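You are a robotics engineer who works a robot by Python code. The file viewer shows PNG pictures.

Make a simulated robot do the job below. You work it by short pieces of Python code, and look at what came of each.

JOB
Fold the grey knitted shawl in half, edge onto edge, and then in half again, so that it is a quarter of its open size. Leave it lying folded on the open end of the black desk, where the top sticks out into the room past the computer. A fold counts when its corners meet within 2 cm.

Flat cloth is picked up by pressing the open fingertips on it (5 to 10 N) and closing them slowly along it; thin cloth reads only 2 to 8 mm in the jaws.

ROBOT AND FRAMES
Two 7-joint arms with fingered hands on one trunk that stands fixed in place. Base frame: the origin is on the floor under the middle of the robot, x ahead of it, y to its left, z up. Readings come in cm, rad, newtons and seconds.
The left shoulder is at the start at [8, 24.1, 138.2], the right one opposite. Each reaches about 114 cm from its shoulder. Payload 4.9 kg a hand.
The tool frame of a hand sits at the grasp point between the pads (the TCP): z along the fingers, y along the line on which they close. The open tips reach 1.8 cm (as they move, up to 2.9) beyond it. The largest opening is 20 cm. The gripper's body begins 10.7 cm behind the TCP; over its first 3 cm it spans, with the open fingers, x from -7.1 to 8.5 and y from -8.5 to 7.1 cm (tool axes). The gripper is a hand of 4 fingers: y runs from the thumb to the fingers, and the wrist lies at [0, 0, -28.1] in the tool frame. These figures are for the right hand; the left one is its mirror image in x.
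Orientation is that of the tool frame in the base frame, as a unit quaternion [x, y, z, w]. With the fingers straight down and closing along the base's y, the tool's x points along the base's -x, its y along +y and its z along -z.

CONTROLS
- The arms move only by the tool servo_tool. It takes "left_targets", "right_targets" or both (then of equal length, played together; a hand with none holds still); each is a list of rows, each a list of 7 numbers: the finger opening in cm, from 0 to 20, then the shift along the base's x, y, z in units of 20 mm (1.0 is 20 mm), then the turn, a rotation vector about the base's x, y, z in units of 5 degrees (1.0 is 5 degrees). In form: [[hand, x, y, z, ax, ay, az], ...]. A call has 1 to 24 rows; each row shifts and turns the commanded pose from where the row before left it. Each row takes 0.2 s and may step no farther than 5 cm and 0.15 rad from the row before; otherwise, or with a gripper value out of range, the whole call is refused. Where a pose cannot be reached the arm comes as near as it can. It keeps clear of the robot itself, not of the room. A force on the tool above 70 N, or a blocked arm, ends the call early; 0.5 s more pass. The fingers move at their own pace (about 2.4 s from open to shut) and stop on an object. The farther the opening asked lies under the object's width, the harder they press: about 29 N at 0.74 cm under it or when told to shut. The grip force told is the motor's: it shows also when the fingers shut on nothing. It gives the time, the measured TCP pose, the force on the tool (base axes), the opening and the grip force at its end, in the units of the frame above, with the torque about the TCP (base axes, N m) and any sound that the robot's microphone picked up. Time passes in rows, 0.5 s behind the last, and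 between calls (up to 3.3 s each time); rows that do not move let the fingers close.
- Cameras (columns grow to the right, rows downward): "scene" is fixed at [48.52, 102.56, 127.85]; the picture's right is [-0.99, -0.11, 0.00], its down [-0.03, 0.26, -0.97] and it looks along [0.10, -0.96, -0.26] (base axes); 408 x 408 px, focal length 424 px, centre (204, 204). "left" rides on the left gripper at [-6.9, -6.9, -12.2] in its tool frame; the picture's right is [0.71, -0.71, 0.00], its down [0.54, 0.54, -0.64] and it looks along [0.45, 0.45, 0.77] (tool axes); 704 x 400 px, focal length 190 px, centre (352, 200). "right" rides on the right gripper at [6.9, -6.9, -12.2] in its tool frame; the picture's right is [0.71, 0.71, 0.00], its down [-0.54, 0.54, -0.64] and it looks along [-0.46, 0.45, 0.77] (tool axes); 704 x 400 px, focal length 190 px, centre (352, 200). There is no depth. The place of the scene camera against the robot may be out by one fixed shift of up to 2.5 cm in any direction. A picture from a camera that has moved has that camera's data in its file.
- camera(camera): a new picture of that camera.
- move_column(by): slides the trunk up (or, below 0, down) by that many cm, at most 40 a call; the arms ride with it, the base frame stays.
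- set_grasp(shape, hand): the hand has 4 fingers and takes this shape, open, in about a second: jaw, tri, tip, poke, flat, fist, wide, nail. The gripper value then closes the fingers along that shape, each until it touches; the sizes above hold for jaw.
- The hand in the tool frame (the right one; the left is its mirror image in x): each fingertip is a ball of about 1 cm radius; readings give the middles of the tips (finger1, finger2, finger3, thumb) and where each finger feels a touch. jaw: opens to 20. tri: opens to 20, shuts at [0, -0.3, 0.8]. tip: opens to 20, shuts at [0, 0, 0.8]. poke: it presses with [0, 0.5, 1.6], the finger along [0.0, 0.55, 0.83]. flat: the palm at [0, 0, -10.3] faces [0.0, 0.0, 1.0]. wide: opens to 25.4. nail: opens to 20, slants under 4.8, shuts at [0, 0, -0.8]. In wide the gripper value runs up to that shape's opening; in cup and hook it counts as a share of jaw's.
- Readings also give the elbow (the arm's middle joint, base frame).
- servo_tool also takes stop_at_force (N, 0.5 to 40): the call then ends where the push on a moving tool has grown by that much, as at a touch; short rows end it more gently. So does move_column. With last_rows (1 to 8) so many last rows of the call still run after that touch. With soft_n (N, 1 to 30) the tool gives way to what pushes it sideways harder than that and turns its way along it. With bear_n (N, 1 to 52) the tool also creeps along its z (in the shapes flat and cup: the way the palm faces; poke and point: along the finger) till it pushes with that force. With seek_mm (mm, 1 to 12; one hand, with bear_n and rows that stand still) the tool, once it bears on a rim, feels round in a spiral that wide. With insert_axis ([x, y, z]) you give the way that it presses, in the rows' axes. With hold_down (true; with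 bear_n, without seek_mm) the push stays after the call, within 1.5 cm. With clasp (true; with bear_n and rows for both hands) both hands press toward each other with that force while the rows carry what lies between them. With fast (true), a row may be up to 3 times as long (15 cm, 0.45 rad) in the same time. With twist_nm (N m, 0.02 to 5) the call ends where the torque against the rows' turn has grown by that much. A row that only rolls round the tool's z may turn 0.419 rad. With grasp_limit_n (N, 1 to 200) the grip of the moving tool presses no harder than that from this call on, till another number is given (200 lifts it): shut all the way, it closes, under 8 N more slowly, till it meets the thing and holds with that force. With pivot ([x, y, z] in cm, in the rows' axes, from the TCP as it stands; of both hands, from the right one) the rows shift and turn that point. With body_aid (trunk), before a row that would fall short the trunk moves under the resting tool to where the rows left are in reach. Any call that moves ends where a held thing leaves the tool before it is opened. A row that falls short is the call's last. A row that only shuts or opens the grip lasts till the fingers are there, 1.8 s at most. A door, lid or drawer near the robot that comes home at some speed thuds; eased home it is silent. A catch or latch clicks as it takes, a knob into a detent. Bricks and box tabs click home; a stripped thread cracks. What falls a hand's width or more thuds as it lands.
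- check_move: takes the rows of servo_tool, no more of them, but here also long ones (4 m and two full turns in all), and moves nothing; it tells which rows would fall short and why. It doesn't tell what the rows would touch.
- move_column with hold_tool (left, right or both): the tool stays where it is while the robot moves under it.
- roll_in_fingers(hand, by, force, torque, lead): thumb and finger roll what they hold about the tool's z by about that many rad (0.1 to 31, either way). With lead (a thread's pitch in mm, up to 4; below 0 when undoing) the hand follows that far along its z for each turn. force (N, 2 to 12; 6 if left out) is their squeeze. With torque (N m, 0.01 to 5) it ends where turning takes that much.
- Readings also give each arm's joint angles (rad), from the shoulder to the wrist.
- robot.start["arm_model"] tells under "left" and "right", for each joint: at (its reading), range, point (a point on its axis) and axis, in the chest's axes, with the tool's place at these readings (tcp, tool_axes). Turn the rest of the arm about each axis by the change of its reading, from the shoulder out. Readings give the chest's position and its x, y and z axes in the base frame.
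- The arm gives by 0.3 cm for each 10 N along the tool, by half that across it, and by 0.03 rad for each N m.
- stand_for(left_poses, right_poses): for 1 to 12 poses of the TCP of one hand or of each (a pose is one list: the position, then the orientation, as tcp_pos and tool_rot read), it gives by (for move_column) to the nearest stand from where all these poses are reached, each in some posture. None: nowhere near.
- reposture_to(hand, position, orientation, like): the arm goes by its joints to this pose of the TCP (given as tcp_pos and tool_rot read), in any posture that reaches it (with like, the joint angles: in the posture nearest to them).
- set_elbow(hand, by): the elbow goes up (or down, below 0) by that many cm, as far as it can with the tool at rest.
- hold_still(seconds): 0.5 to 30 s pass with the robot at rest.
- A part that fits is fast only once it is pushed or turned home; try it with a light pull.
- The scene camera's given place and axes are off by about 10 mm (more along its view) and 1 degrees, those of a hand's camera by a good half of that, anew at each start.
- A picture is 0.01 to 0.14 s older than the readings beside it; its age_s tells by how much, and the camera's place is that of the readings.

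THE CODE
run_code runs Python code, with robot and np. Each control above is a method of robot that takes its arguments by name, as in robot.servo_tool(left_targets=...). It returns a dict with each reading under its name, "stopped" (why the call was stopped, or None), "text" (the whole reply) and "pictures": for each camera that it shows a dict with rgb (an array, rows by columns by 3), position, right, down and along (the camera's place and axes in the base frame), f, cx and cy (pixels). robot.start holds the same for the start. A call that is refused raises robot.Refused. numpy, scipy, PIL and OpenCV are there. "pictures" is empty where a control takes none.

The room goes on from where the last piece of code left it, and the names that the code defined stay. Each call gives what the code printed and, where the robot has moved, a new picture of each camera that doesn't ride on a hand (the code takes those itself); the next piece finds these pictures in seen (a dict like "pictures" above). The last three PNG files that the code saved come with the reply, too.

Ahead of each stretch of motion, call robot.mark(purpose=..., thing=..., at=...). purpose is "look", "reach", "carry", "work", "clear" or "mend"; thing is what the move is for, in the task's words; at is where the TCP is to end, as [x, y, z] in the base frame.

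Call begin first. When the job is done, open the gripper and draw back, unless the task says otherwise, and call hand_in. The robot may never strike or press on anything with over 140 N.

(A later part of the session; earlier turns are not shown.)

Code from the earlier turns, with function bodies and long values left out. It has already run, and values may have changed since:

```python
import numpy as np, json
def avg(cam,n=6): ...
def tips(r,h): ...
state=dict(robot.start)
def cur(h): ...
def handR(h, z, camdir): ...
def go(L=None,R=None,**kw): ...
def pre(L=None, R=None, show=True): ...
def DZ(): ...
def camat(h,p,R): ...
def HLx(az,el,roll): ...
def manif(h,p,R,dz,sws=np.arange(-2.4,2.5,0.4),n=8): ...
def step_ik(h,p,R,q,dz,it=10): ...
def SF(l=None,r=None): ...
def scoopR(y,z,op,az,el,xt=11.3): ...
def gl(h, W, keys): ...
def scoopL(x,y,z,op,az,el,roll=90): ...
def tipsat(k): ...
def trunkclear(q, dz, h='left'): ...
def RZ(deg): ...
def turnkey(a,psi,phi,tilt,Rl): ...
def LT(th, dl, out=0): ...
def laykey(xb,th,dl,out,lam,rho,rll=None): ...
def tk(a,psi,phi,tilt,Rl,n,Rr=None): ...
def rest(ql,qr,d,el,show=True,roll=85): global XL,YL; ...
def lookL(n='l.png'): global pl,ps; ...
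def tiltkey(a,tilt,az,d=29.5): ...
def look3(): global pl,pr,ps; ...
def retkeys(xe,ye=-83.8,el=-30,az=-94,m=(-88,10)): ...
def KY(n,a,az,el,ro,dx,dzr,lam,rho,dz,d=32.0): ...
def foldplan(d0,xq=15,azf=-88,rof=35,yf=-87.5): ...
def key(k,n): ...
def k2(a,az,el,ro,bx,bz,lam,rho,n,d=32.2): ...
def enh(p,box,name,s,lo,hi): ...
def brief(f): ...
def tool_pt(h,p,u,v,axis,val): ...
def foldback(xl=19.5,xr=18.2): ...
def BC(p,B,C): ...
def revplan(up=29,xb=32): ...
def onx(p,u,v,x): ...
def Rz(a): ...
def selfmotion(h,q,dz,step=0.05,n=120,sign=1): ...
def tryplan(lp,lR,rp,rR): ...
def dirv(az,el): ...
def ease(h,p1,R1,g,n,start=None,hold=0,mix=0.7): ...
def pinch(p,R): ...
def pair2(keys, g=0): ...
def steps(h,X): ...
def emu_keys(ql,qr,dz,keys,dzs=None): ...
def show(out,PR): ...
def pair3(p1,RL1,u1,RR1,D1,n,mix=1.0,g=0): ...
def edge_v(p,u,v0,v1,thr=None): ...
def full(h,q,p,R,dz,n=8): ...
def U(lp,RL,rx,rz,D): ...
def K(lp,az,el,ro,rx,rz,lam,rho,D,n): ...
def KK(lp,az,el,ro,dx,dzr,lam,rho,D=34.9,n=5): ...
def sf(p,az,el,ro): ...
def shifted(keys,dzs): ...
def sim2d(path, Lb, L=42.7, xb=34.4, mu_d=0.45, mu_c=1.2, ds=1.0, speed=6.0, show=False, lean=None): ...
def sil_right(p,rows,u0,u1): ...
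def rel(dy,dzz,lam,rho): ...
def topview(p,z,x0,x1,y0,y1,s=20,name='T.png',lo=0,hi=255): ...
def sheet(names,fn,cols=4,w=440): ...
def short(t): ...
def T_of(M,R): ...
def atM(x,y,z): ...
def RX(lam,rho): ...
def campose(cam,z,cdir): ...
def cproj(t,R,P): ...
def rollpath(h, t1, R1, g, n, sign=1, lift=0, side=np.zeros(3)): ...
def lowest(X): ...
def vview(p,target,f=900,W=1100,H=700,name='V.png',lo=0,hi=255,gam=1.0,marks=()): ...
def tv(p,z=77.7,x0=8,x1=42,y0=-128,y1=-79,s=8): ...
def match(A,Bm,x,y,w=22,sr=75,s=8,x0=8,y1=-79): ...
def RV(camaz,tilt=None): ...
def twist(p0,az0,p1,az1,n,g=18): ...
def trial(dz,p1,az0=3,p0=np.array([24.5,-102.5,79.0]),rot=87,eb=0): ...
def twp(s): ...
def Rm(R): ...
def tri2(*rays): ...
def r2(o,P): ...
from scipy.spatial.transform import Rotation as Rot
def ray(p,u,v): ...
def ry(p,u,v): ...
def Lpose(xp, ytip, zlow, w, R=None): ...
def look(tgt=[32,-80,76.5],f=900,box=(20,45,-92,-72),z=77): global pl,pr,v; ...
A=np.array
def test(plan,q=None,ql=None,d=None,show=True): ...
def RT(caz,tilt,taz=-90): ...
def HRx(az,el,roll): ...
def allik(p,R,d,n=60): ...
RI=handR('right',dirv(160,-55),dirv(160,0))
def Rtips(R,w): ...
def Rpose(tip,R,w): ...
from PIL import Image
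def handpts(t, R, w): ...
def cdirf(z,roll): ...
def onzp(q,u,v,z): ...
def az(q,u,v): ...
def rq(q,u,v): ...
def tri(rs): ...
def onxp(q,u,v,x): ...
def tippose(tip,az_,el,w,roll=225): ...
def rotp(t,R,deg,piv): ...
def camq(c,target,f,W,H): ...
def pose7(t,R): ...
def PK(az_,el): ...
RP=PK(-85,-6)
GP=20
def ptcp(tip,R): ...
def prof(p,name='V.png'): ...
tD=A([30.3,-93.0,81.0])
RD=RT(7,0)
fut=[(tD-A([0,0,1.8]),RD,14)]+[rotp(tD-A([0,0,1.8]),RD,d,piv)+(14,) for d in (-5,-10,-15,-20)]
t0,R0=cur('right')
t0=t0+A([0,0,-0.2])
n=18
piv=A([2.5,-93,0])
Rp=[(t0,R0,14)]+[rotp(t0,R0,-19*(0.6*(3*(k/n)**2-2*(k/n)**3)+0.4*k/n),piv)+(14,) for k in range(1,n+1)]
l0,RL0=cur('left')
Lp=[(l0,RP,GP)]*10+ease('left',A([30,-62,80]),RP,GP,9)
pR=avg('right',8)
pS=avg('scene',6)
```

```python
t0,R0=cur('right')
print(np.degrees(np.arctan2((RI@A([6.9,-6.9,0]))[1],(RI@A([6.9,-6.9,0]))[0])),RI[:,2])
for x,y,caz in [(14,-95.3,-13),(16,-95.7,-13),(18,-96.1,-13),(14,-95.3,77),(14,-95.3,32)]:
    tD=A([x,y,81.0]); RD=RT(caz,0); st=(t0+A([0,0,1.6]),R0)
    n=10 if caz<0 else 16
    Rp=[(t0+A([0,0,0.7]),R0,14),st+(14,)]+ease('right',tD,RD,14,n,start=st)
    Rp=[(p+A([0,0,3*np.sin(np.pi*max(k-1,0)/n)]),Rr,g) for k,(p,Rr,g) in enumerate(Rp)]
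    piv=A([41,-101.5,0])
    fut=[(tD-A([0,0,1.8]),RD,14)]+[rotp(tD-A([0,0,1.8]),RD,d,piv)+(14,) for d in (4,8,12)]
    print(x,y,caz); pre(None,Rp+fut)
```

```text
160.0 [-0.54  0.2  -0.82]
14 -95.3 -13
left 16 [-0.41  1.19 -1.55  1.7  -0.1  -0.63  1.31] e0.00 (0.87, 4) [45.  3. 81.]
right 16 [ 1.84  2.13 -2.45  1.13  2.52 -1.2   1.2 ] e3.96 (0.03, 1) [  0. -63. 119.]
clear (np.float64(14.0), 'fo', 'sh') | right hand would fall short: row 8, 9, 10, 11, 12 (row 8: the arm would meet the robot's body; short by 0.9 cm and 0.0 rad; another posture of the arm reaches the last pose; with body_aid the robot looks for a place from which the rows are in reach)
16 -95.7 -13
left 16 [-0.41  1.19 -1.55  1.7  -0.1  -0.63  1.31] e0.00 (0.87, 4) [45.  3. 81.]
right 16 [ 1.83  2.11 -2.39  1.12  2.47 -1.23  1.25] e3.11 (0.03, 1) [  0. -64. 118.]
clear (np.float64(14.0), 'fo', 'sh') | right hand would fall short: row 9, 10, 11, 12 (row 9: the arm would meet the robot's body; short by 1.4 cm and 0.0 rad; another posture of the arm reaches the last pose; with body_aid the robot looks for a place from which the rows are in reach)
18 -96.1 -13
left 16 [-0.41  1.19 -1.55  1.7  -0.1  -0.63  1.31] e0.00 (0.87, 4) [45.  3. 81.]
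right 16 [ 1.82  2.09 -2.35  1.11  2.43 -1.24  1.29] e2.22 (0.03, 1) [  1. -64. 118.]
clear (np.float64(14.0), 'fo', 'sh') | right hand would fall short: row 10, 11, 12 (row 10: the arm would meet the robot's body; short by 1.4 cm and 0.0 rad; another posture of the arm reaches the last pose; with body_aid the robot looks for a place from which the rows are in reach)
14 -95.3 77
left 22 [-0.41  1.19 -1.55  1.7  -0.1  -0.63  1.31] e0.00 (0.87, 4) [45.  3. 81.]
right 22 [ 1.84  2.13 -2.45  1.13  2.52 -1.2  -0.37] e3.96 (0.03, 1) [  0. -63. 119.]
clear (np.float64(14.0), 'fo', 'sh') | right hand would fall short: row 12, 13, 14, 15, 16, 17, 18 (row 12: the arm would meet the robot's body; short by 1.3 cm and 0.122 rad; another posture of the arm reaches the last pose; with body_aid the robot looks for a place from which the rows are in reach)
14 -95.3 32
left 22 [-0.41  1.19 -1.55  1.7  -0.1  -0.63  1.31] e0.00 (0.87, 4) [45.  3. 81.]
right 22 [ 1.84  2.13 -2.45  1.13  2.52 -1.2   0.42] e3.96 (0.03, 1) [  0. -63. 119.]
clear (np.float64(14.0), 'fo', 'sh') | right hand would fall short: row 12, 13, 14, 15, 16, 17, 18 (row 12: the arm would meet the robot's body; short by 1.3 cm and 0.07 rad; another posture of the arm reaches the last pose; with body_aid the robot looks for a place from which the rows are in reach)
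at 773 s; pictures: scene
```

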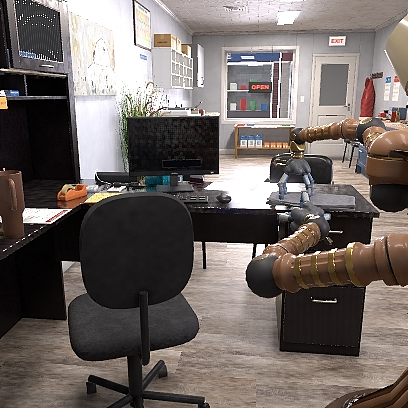

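```python
def pairpose(c,az_,el,w,roll=0):
    z=dirv(az_,el); R=handR('right',z,cdirf(z,roll)); r_=1+w/2
    T=sorted([R@np.array([a*r_,b*r_,0.8]) for a,b in [(1,0),(0,1),(-1,0),(0,-1)]],key=lambda v:v[2])
    t=A(c,float)-(T[0]+T[1])/2
    return t,R,[(t+v).round(1).tolist() for v in T]
t0,R0=cur('right')
for c,az_,el in [((9.5,-94.3,80.5),167,-52),((10.5,-94.5,80.5),167,-50)]:
    tD,RD,T=pairpose(c,az_,el,14)
    print(tD.round(1),T,'cam',(tD+RD@A([6.9,-6.9,-12.2])).round(1),'wrist',(tD-28.1*RD[:,2]).round(0))
    Rp,ro=rollpath('right',tD,RD,14,22,sign=-1,lift=5)
    Rq,ro2=rollpath('right',tD,RD,14,22,sign=1,lift=5)
    for P_,o in((Rp,ro),(Rq,ro2)):
        print(round(o,2),max(np.linalg.norm(Rot.from_matrix(b[1]@a[1].T).as_rotvec()) for a,b in zip(P_,P_[1:])).round(3))
        piv=A([38,-101,0])
        fut=[(tD-A([0,0,2.1]),RD,14),rotp(tD-A([0,0,2.1]),RD,12,piv)+(14,)]
        pre(None,P_+fut)
```

```text
[  5.6 -93.4  84.6] [[10.8, -88.8, 80.5], [8.2, -99.8, 80.5], [2.1, -86.8, 87.5], [-0.5, -97.8, 87.5]] cam [  5.5 -93.4 100.2] wrist [ 22. -97. 107.]
-3.12 0.163
left 24 [-0.41  1.19 -1.55  1.7  -0.1  -0.63  1.31] e0.00 (0.87, 4) [45.  3. 81.]
right 24 [ 1.79  2.02 -2.26  1.11  1.79 -1.66 -1.68] e0.05 (0.03, 1) [  2. -66. 115.]
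clear (np.float64(14.0), 'fo', 'sh') | every row is in reach
3.16 0.165
left 24 [-0.41  1.19 -1.55  1.7  -0.1  -0.63  1.31] e0.00 (0.87, 4) [45.  3. 81.]
right 24 [ 1.84  2.13 -2.54  0.74  2.44 -1.5   2.97] e33.51 (0.03, 2) [ -0. -63. 119.]
clear (np.float64(14.0), 'fo', 'sh') | right hand would fall short: row 11, 12, 13, 14, 15, 16, 17, 18, 19, 20, 21, 22, 23, 24 (row 11: joint 2, 7 at its end (1 is at the shoulder); short by 1.4 cm and 0.14 rad; another posture of the arm reaches the last pose; with body_aid the robot looks for a place from which the rows are in reach)
[  6.8 -93.6  84.7] [[11.8, -89.0, 80.5], [9.2, -100.0, 80.5], [3.3, -87.0, 87.8], [0.8, -98.1, 87.8]] cam [  7.1 -93.7 100.4] wrist [ 24. -98. 106.]
-3.12 0.164
left 24 [-0.41  1.19 -1.55  1.7  -0.1  -0.63  1.31] e0.00 (0.87, 4) [45.  3. 81.]
right 24 [ 1.79  1.97 -2.17  1.09  1.69 -1.74 -1.66] e0.05 (0.03, 1) [  2. -66. 113.]
clear (np.float64(14.0), 'fo', 'sh') | every row is in reach
3.16 0.165
left 24 [-0.41  1.19 -1.55  1.7  -0.1  -0.63  1.31] e0.00 (0.87, 4) [45.  3. 81.]
right 24 [ 1.84  2.13 -2.54  0.75  2.44 -1.48  2.97] e33.81 (0.03, 2) [ -0. -63. 119.]
clear (np.float64(14.0), 'fo', 'sh') | right hand would fall short: row 11, 12, 13, 14, 15, 16, 17, 18, 19, 20, 21, 22, 23, 24 (row 11: joint 2, 7 at its end (1 is at the shoulder); short by 1.2 cm and 0.14 rad; another posture of the arm reaches the last pose; with body_aid the robot looks for a place from which the rows are in reach)
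at 773 s; pictures: scene
```

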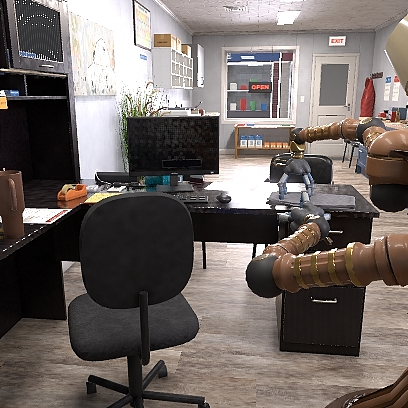

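```python
tD,RD,T=pairpose((10.0,-94.4,80.8),167,-51,14)
t0,R0=cur('right')
def swing(p0,R0,t1,R1,g,n,sign,lift):
    z0,z1=R0[:,2],R1[:,2]; ax=np.cross(z0,z1); ang=np.arccos(np.clip(z0@z1,-1,1)); ax/=np.linalg.norm(ax)
    D=(Rot.from_rotvec(ax*ang).as_matrix()@R0).T@R1; ro=np.arctan2(D[1,0],D[0,0])
    if sign>0 and ro<0: ro+=2*np.pi
    if sign<0 and ro>0: ro-=2*np.pi
    out=[]
    for i in range(1,n+1):
        s=i/n; sp=0.7*(3*s*s-2*s**3)+0.3*s
        out.append((p0+(A(t1)-p0)*sp+A([0,0,lift])*np.sin(np.pi*s),Rot.from_rotvec(ax*ang*s).as_matrix()@R0@Rot.from_rotvec([0,0,ro*s]).as_matrix(),g))
    return out
Rp=[(t0+A([0,0,1.6]),R0,14)]+swing(t0+A([0,0,1.6]),R0,tD,RD,14,23,-1,3.5)
print(max(np.linalg.norm(Rot.from_matrix(b[1]@a[1].T).as_rotvec()) for a,b in zip(Rp,Rp[1:])),[round(min(q[0][2] for q in handpts(p,Rr,g)),1) for p,Rr,g in Rp])
pre(None,Rp)
robot.mark(purpose='reach',thing='grey knitted shawl',at=[float(v) for v in tD-A([0,0,2.4])])
r=go(None,Rp)
print(tips(state,'right').round(2))
pR=avg('right',10); pQ0=pR
Image.fromarray(pR['rgb']).resize((1408,800),Image.BICUBIC).save('R.png')
topview(pR,77.6,-8,48,-118,-78,s=22,name='T.png',lo=20,hi=230)
```

```text
0.13899466085558432 [np.float64(79.9), np.float64(80.2), np.float64(80.6), np.float64(80.9), np.float64(81.3), np.float64(81.6), np.float64(81.9), np.float64(82.2), np.float64(82.5), np.float64(82.8), np.float64(83.2), np.float64(83.5), np.float64(83.6), np.float64(83.4), np.float64(83.1), np.float64(82.8), np.float64(82.5), np.float64(82.1), np.float64(81.8), np.float64(81.5), np.float64(81.3), np.float64(81.0), np.float64(80.9), np.float64(80.8)]
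left 24 [-0.41  1.19 -1.55  1.7  -0.1  -0.63  1.31] e0.00 (0.87, 4) [45.  3. 81.]
right 24 [ 1.83  2.08 -2.2   1.23  1.89 -1.79 -1.43] e0.03 (0.03, 1) [  1. -64. 118.]
clear (np.float64(14.0), 'fo', 'sh') | every row is in reach
t 778.1 stopped None dz -39.5
  left [30.06, -61.99, 80.07] q [-0.4   1.19 -1.55  1.7  -0.1  -0.63  1.31] el [44.7, 3.84, 82.04] w 0.0 gf 0.2 F [-0.1, 0.0, 0.4]
  right [6.08, -93.42, 84.71] q [ 1.87  2.03 -2.1   1.24  1.81 -1.84 -1.41] el [-0.7, -64.5, 116.42] w 14.08 gf 0.1 F [-0.5, 0.3, 0.0]
   ["right joints allow a turn about the tool's z of: [4.363, -1.571]", 'stops so far: 1']
[[  2.59 -86.76  87.74]
 [ 11.14 -88.77  80.52]
 [  8.51 -99.67  80.61]
 [  0.07 -97.9   87.72]]
at 778 s; pictures: scene, R.png, T.png
```

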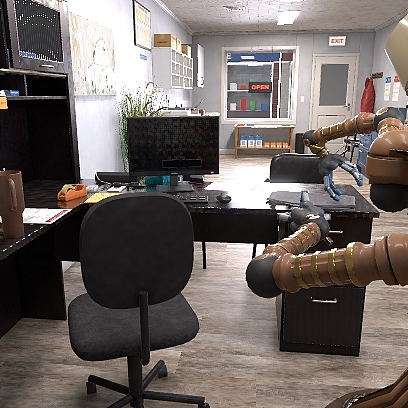

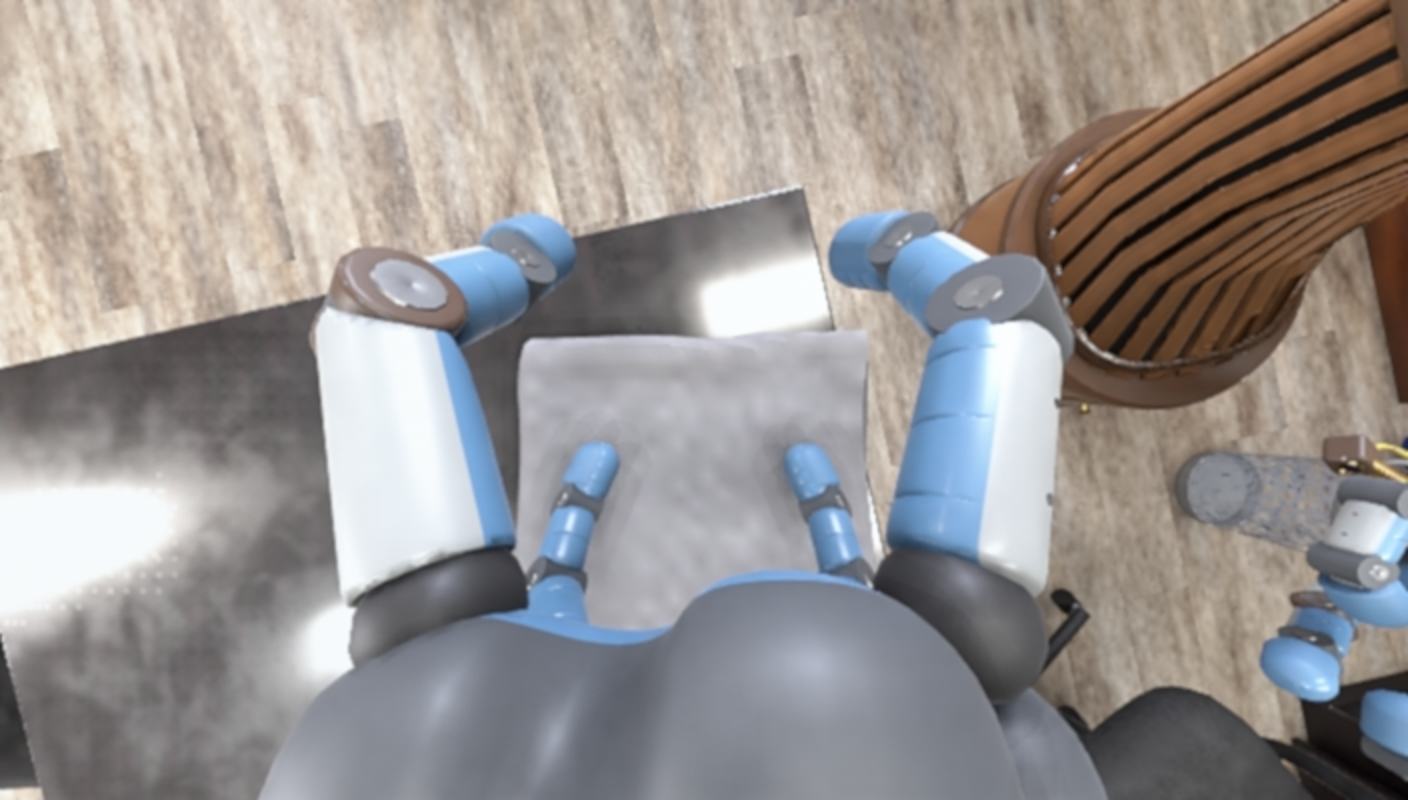

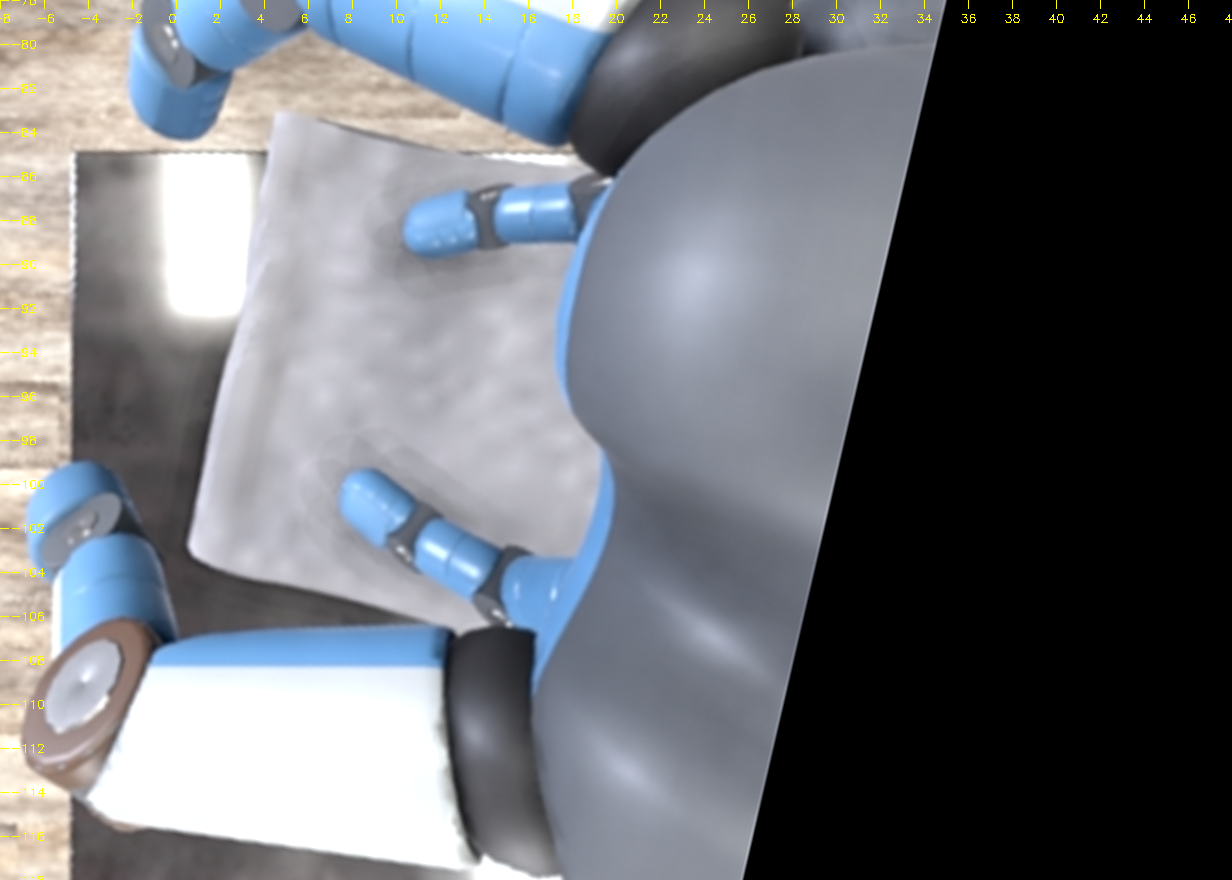

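```python
t0,R0=cur('right')
Rp=[(t0+A([0,0,-0.6]),R0,14),(t0+A([0,0,-1.1]),R0,14)]+[(t0+A([0,0,-1.1-0.25*k]),R0,14) for k in range(1,8)]
r=go(None,Rp,stop_at_force=4)
print(tips(state,'right').round(2))
t0,R0=cur('right'); t0=t0+A([0,0,-0.2])
n=14; piv=A([38.5,-101,0])
Rp=[(t0,R0,14)]+[rotp(t0,R0,13*(0.6*(3*(k/n)**2-2*(k/n)**3)+0.4*k/n),piv)+(14,) for k in range(1,n+1)]
pre(None,Rp)
robot.mark(purpose='carry',thing='grey knitted shawl',at=[float(v) for v in Rp[-1][0]])
r=go(None,Rp)
print(tips(state,'right').round(2))
pR=avg('right',10)
topview(pR,77.6,-8,48,-118,-78,s=22,name='T.png',lo=20,hi=230)
pS=avg('scene',6); Image.fromarray(pS['rgb'][160:240,250:390]).resize((1400,800),Image.BICUBIC).save('S.png')
pL=avg('left',8); Image.fromarray(pL['rgb']).resize((1408,800),Image.BICUBIC).save('L.png')
```

```text
t 780.6 stopped stopped in row 9 (right hand): the force on the tool changed by as much as was asked; the commanded pose now lies on the row's line, as far along as the tool got dz -39.5
  left [30.03, -62.0, 80.06] q [-0.4   1.19 -1.55  1.7  -0.1  -0.63  1.31] el [44.35, 3.95, 82.23] w 0.0 gf 0.0 F [0.1, 0.2, 0.6]
  right [6.12, -93.65, 82.42] q [ 1.86  2.   -2.12  1.23  1.8  -1.82 -1.4 ] el [-0.17, -64.73, 115.36] w 14.0 gf 0.1 F [-0.4, 0.9, 3.7]
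   ["right joints allow a turn about the tool's z of: [4.363, -1.571]", 'stops so far: 1', "stopped in row 9 (right hand): the force on the tool changed by as much as was asked; the commanded pose now lies on the row's line, as far along as the tool got"]
[[  2.6  -87.01  85.45]
 [ 11.11 -88.99  78.18]
 [  8.59 -99.88  78.32]
 [  0.11 -98.16  85.41]]
left 15 [-0.4   1.19 -1.55  1.7  -0.1  -0.63  1.31] e0.00 (0.87, 4) [45.  3. 81.]
right 15 [ 1.78  1.98 -2.21  1.07  1.72 -1.7  -1.69] e0.01 (0.03, 1) [  2. -66. 113.]
clear (np.float64(14.1), 'fo', 'sh') | every row is in reach
t 784.0 stopped None dz -39.7
  left [30.04, -61.96, 80.1] q [-0.4   1.19 -1.55  1.7  -0.1  -0.63  1.31] el [44.67, 3.9, 81.8] w 0.0 gf 0.0 F [0.1, 0.2, 0.4]
  right [5.52, -101.04, 82.38] q [ 1.8   1.95 -2.15  1.07  1.67 -1.73 -1.69] el [1.85, -65.92, 112.95] w 14.01 gf 0.1 F [0.5, 3.1, 5.9]
   ["right joints allow a turn about the tool's z of: [4.712, -1.222]", 'stops so far: 1']
[[   0.59  -95.35   85.38]
 [   9.36  -95.42   78.2 ]
 [   9.33 -106.57   78.3 ]
 [   0.67 -106.77   85.36]]
at 784 s; pictures: scene, T.png, S.png, L.png
```

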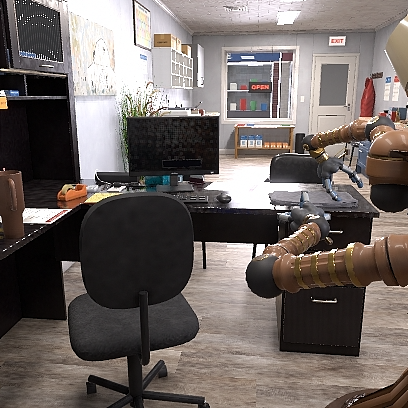

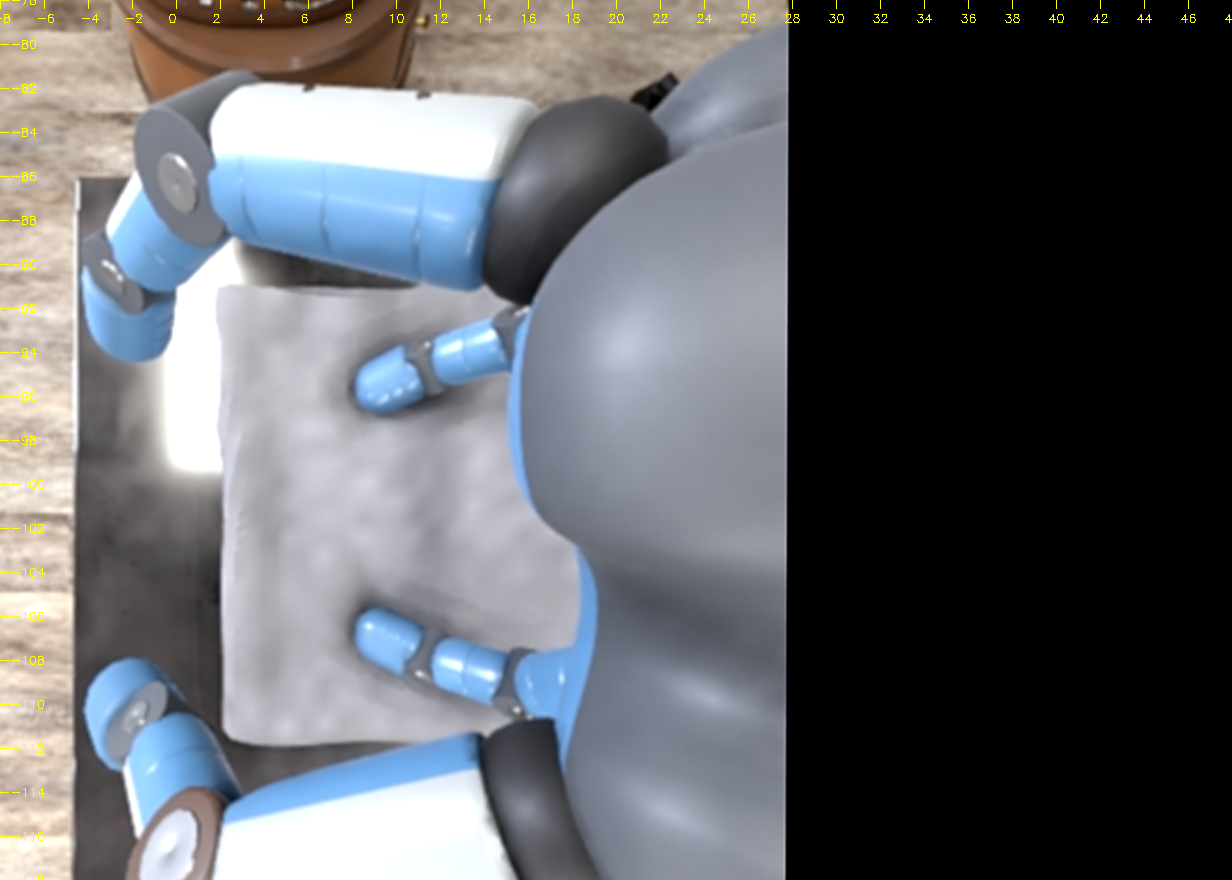

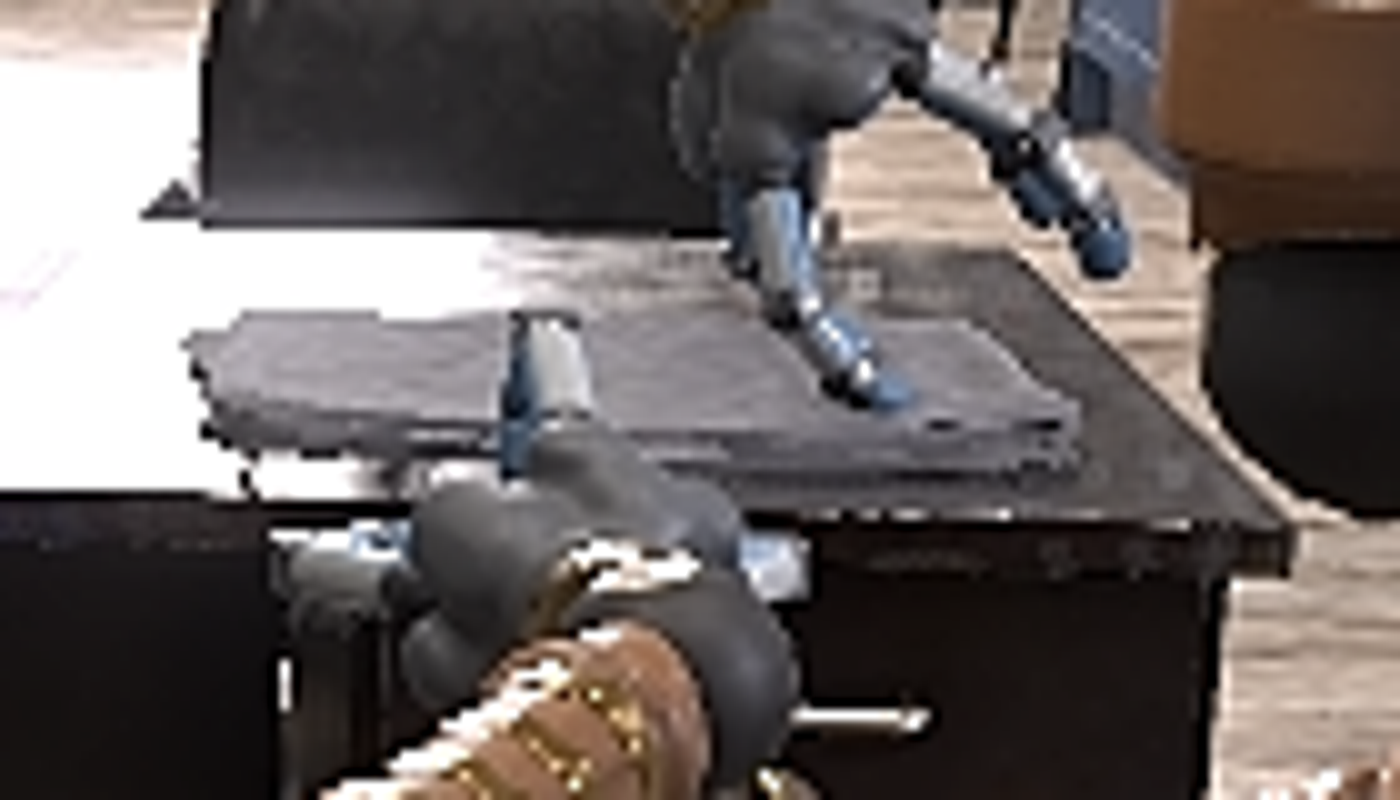

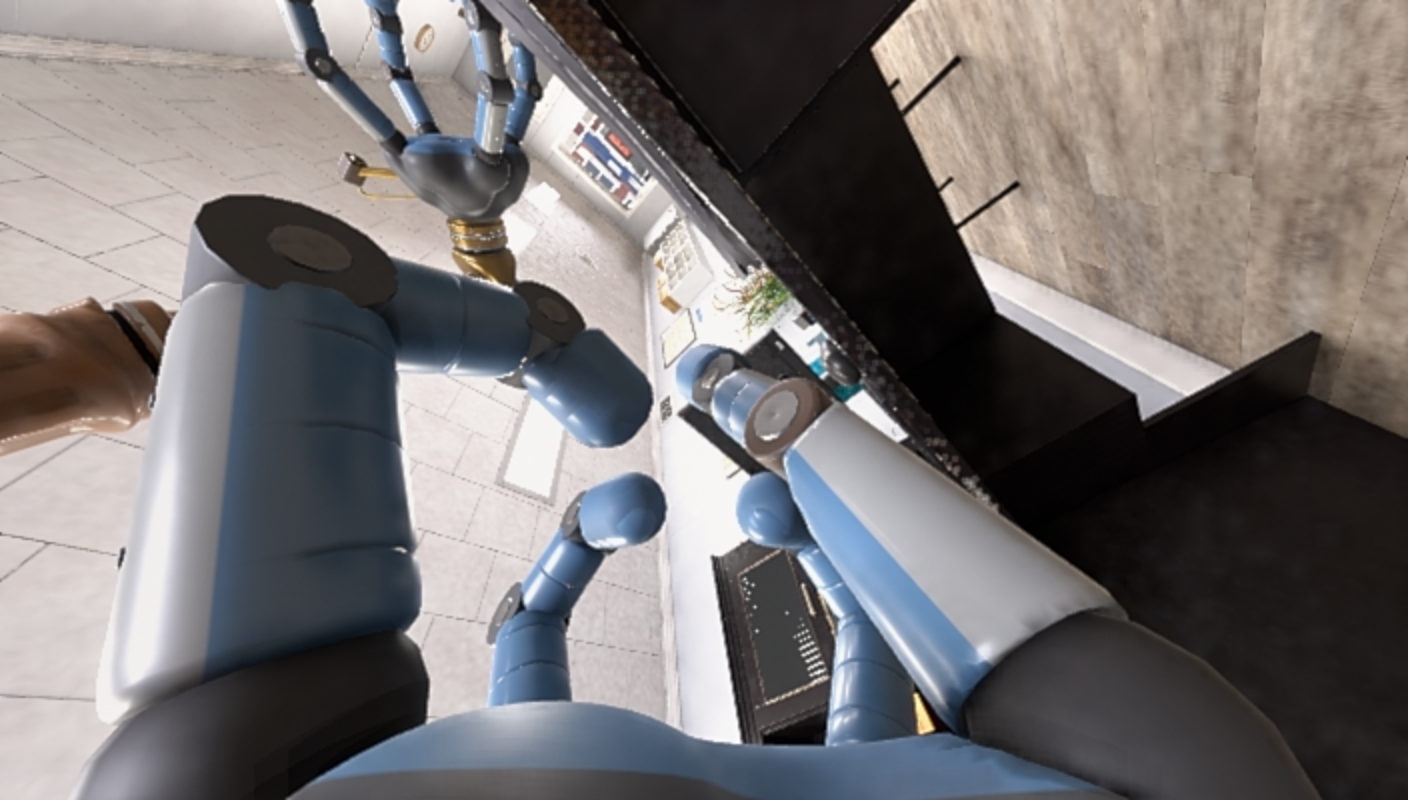

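```python
t0,R0=cur('right')
z=dirv(170,-55); RV=handR('right',z,cdirf(z,0)); tV=A([9,-91.5,89.5])
st=(t0+A([0,0,1.6]),R0)
Rp=[(t0+A([0,0,0.7]),R0,14),st+(14,)]+ease('right',tV,RV,18,8,start=st)
Lp=ease('left',A([39,-77,87.5]),RP,GP,10)
pre(Lp,Rp)
robot.mark(purpose='clear',thing='grey knitted shawl',at=[float(v) for v in tV])
r=go(Lp,Rp)
pR=avg('right',16); pQ1=pR
topview(pR,77.6,-6,30,-114,-82,s=30,name='T.png',lo=20,hi=230)
pL=avg('left',24); pF1=pL
vF1=vview(pL,(38.5,-90,77),f=3000,W=1300,H=600,name='V.png',lo=0,hi=220,gam=0.7)
Image.fromarray(pL['rgb']).resize((1408,800),Image.BICUBIC).save('L.png')
print(pL['position'])
```

```text
left 10 [-0.69  1.44 -1.54  1.06  0.15 -0.27  1.31] e0.05 (0.72, 2) [40. -8. 92.]
right 10 [ 1.84  2.13 -2.12  1.25  1.93 -1.83 -1.45] e1.23 (0.03, 1) [  1. -63. 120.]
clear (np.float64(14.1), 'fo', 'sh') | right hand would fall short: row 10 (row 10: the arm would meet the robot's body; short by 0.4 cm and 0.0 rad; another posture of the arm reaches the last pose; with body_aid the robot looks for a place from which the rows are in reach)
t 786.5 stopped None dz -39.5
  left [39.11, -77.07, 87.35] q [-0.7   1.43 -1.52  1.05  0.15 -0.27  1.29] el [39.29, -7.07, 92.54] w 0.0 gf 0.1 F [0.0, 0.2, -0.1]
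  right [8.89, -91.7, 89.16] q [ 1.87  2.16 -2.13  1.32  1.94 -1.77 -1.43] el [0.09, -61.79, 121.89] w 18.05 gf 0.1 F [-0.5, 0.7, 0.7]
   ["left joints allow a turn about the tool's z of: [6.109, -4.189]", "right joints allow a turn about the tool's z of: [0.0, -1.571]", 'stops so far: 1']
[ 31.06 -64.86  81.8 ]
at 786 s; pictures: scene, T.png, V.png, L.png
```

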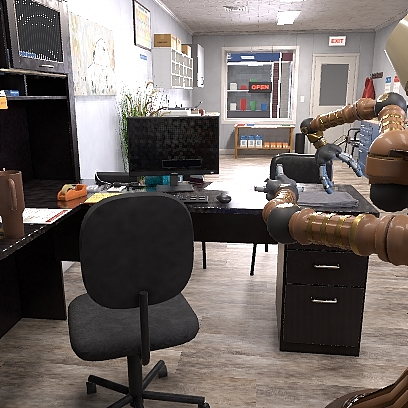

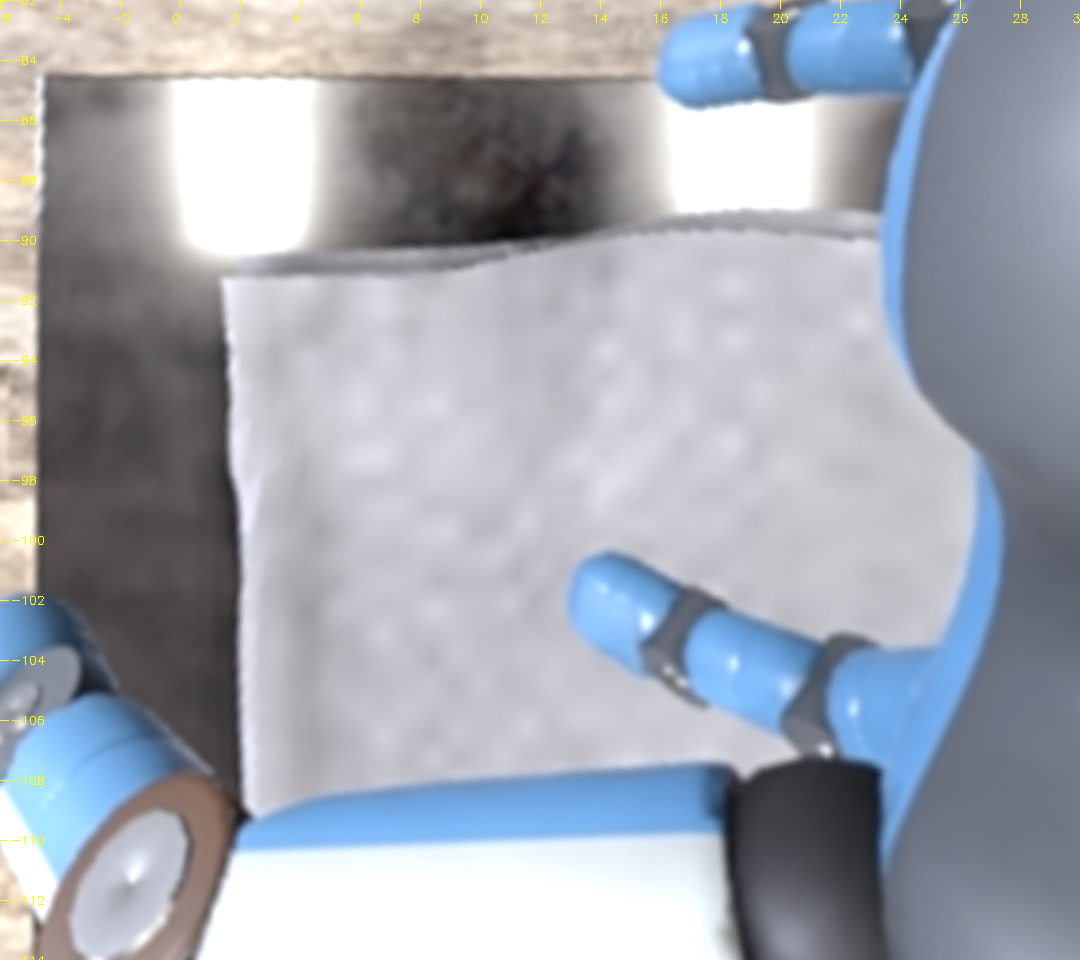

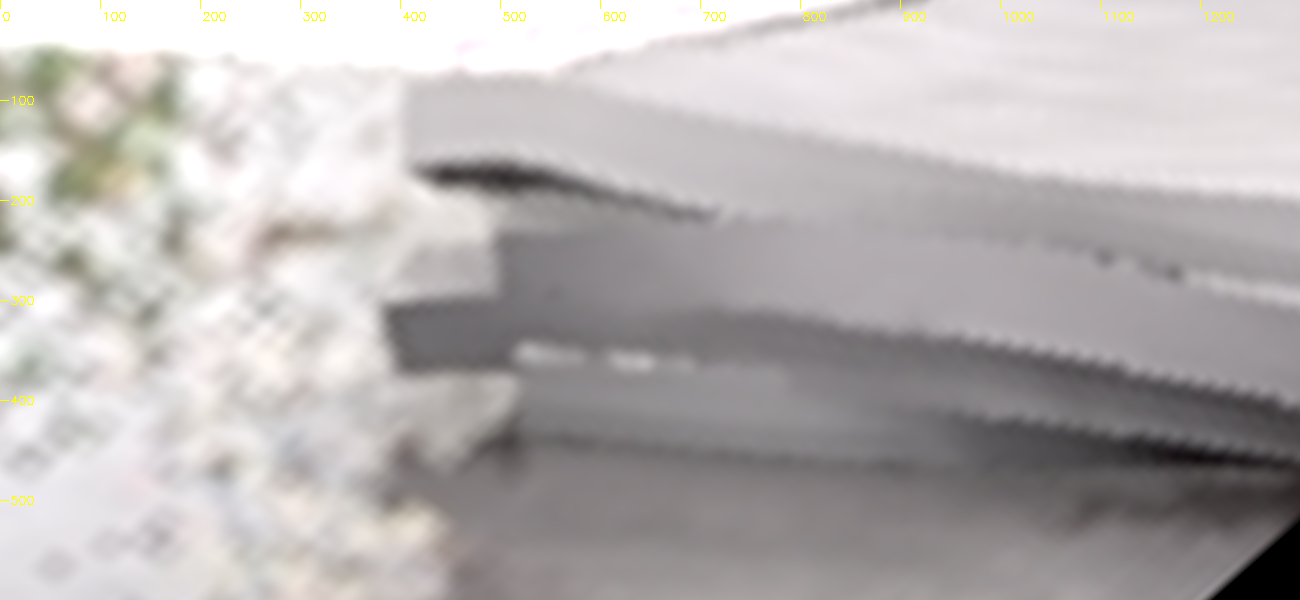

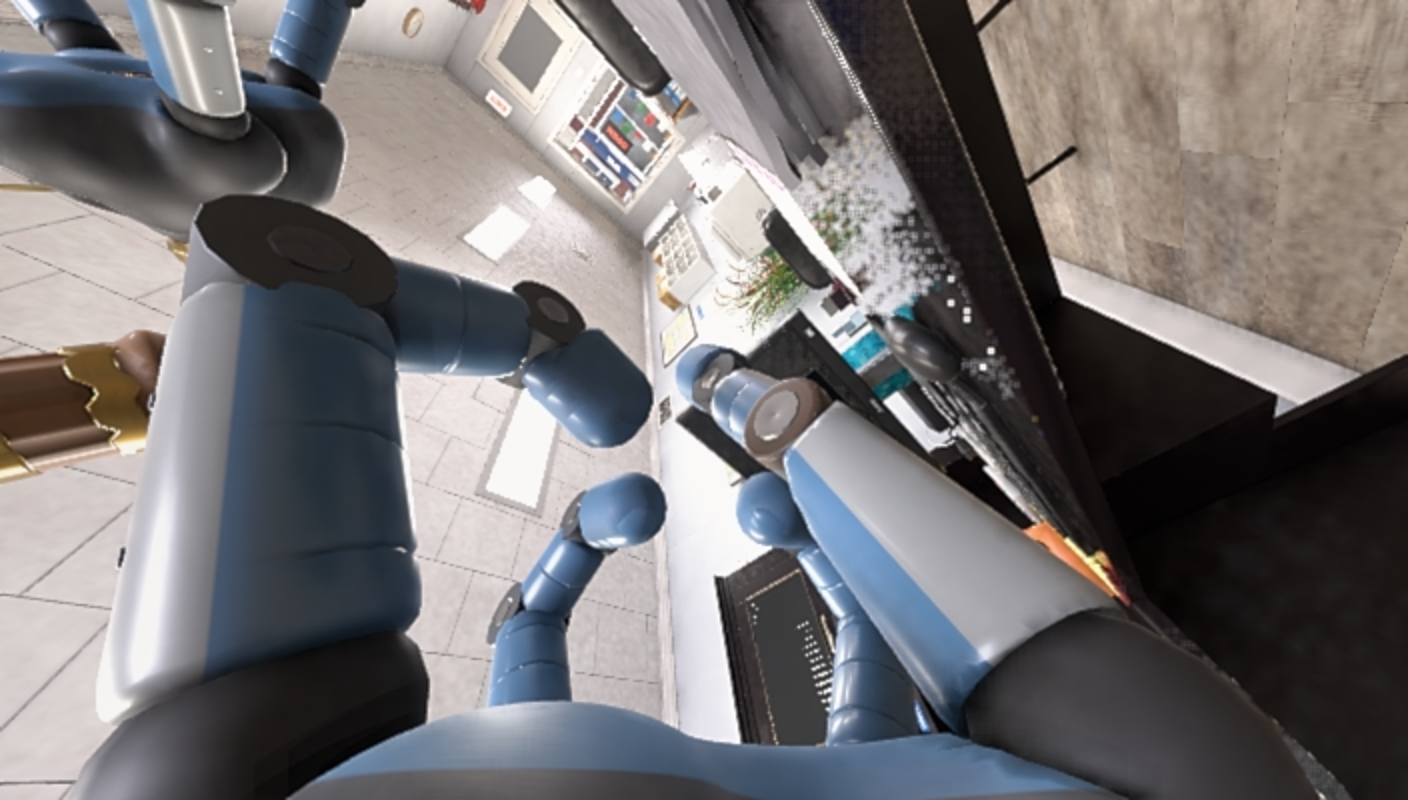

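```python
z=dirv(170,-72); RV2=handR('right',z,cdirf(z,0)); tV2=A([43,-88,90.5])
Lp=ease('left',A([36,-40,92]),PK(-65,-15),GP,14)
Rp=ease('right',tV2,RV2,20,14,hold=4)
pre(Lp,Rp)
robot.mark(purpose='clear',thing='grey knitted shawl',at=[float(v) for v in tV2])
r=go(Lp,Rp)
pR=avg('right',24); pC=pR
topview(pR,77.6,30,50,-104,-82,s=45,name='T.png',lo=20,hi=240)
Image.fromarray(pR['rgb']).resize((1408,800),Image.BICUBIC).save('R.png')
print(pR['position'])
```

```text
left 18 [-0.09  1.5  -1.5   2.31  0.3  -1.31  1.39] e0.05 (0.25, 4) [52. 15. 95.]
right 18 [ 1.4   2.03 -1.99  0.94  2.05 -1.83 -1.19] e1.01 (0.03, 2) [ 19. -64. 116.]
clear (np.float64(6.2), 'fo', 'sh') | every row is in reach
t 790.5 stopped None dz -39.4
  left [35.71, -40.06, 92.0] q [-0.1   1.5  -1.51  2.32  0.28 -1.32  1.4 ] el [51.8, 15.2, 95.49] w 0.0 gf 0.0 F [-0.3, 0.0, -0.1]
  right [42.96, -87.97, 90.31] q [ 1.41  2.03 -2.    0.94  2.07 -1.81 -1.2 ] el [18.44, -63.55, 117.06] w 19.98 gf 0.0 F [-0.2, -0.7, 0.4]
   ["left joints allow a turn about the tool's z of: [5.061, -3.316]", "right joints allow a turn about the tool's z of: [2.793, -1.745]", 'stops so far: 1']
[ 37.4  -87.11 105.07]
at 790 s; pictures: scene, T.png, R.png
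```

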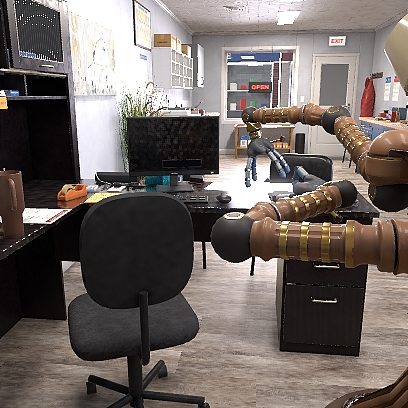

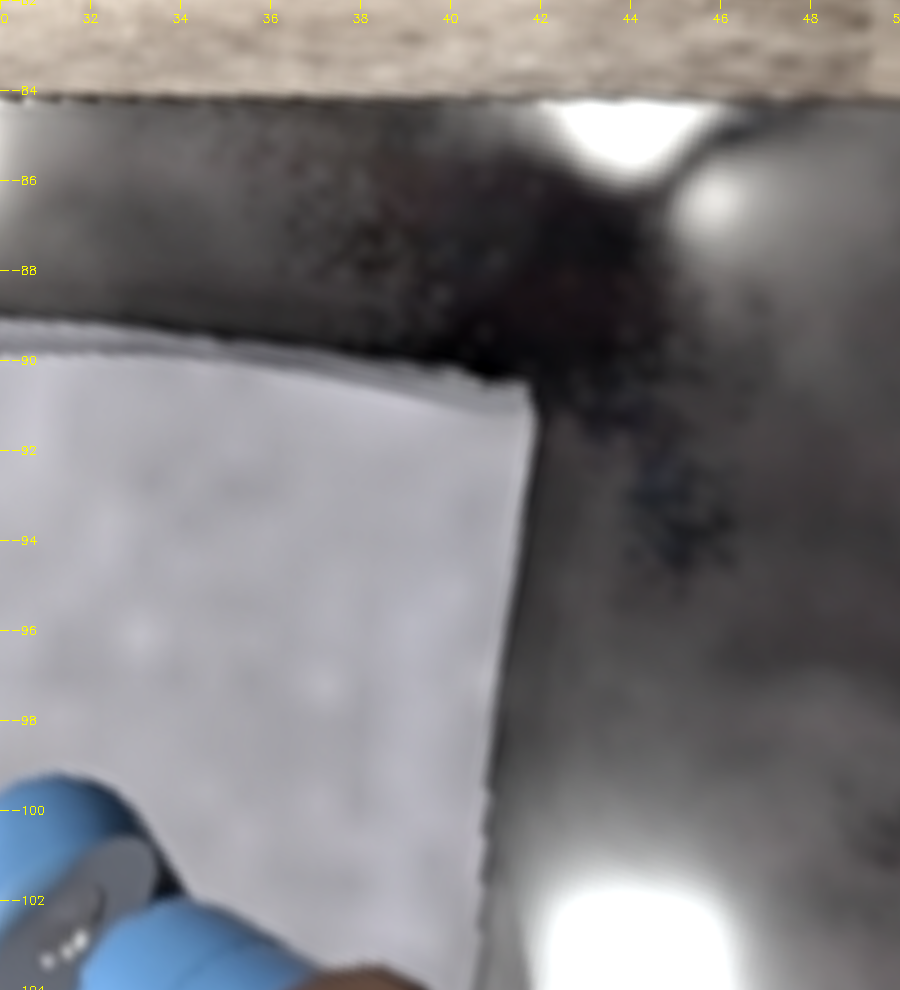

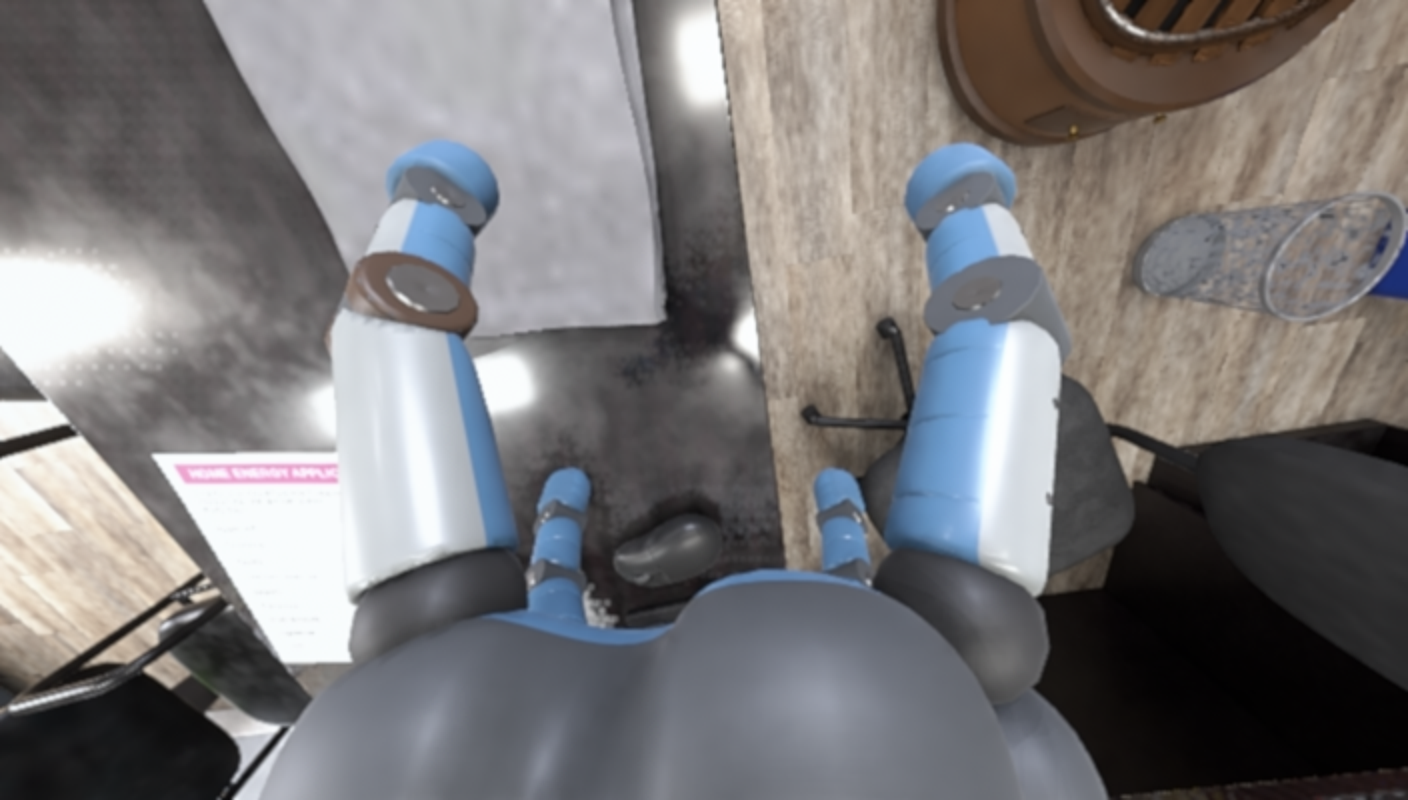

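```python
print(onzp(vF1,517,440,75.2).round(1))
for t,az_,el in [((47,-72,101),170,-72),((47,-74,103),-170,-60),((50,-70,100),-170,-65),((46,-76,102),175,-68)]:
    z=dirv(az_,el); Rf=handR('right',z,dirv(170,0))
    print(t,az_,el); pre(None,ease('right',t,Rf,20,10))
```

```text
[ 40.4 -91.8  75.2]
(47, -72, 101) 170 -72
left 10 [-0.1   1.5  -1.51  2.32  0.28 -1.32  1.4 ] e0.00 (0.25, 4) [52. 15. 95.]
right 10 [ 1.46  2.13 -1.66  1.26  2.12 -1.98 -0.81] e0.04 (0.03, 2) [ 16. -62. 122.]
clear (np.float64(5.8), 'wr', 'sh') | every row is in reach
(47, -74, 103) -170 -60
left 10 [-0.1   1.5  -1.51  2.32  0.28 -1.32  1.4 ] e0.00 (0.25, 4) [52. 15. 95.]
right 10 [ 1.43  2.13 -1.7   1.3   1.96 -1.98 -0.76] e5.06 (0.03, 2) [ 17. -62. 122.]
clear (np.float64(5.8), 'wr', 'sh') | right hand would fall short: row 8, 9, 10 (row 8: joint 2, 6 at its end (1 is at the shoulder); short by 1.5 cm and 0.017 rad; the last pose is in reach with the trunk moved by 5.0 cm; with body_aid the robot looks for a place from which the rows are in reach)
(50, -70, 100) -170 -65
left 10 [-0.1   1.5  -1.51  2.32  0.28 -1.32  1.4 ] e0.00 (0.25, 4) [52. 15. 95.]
right 10 [ 1.36  2.13 -1.71  1.31  2.03 -1.98 -0.69] e1.57 (0.03, 2) [ 20. -61. 122.]
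clear (np.float64(5.8), 'wr', 'sh') | every row is in reach
(46, -76, 102) 175 -68
left 10 [-0.1   1.5  -1.51  2.32  0.28 -1.32  1.4 ] e0.00 (0.25, 4) [52. 15. 95.]
right 10 [ 1.45  2.13 -1.72  1.19  2.07 -1.98 -0.9 ] e2.09 (0.03, 2) [ 17. -62. 122.]
clear (np.float64(5.8), 'wr', 'sh') | every row is in reach
at 790 s; pictures: scene
```

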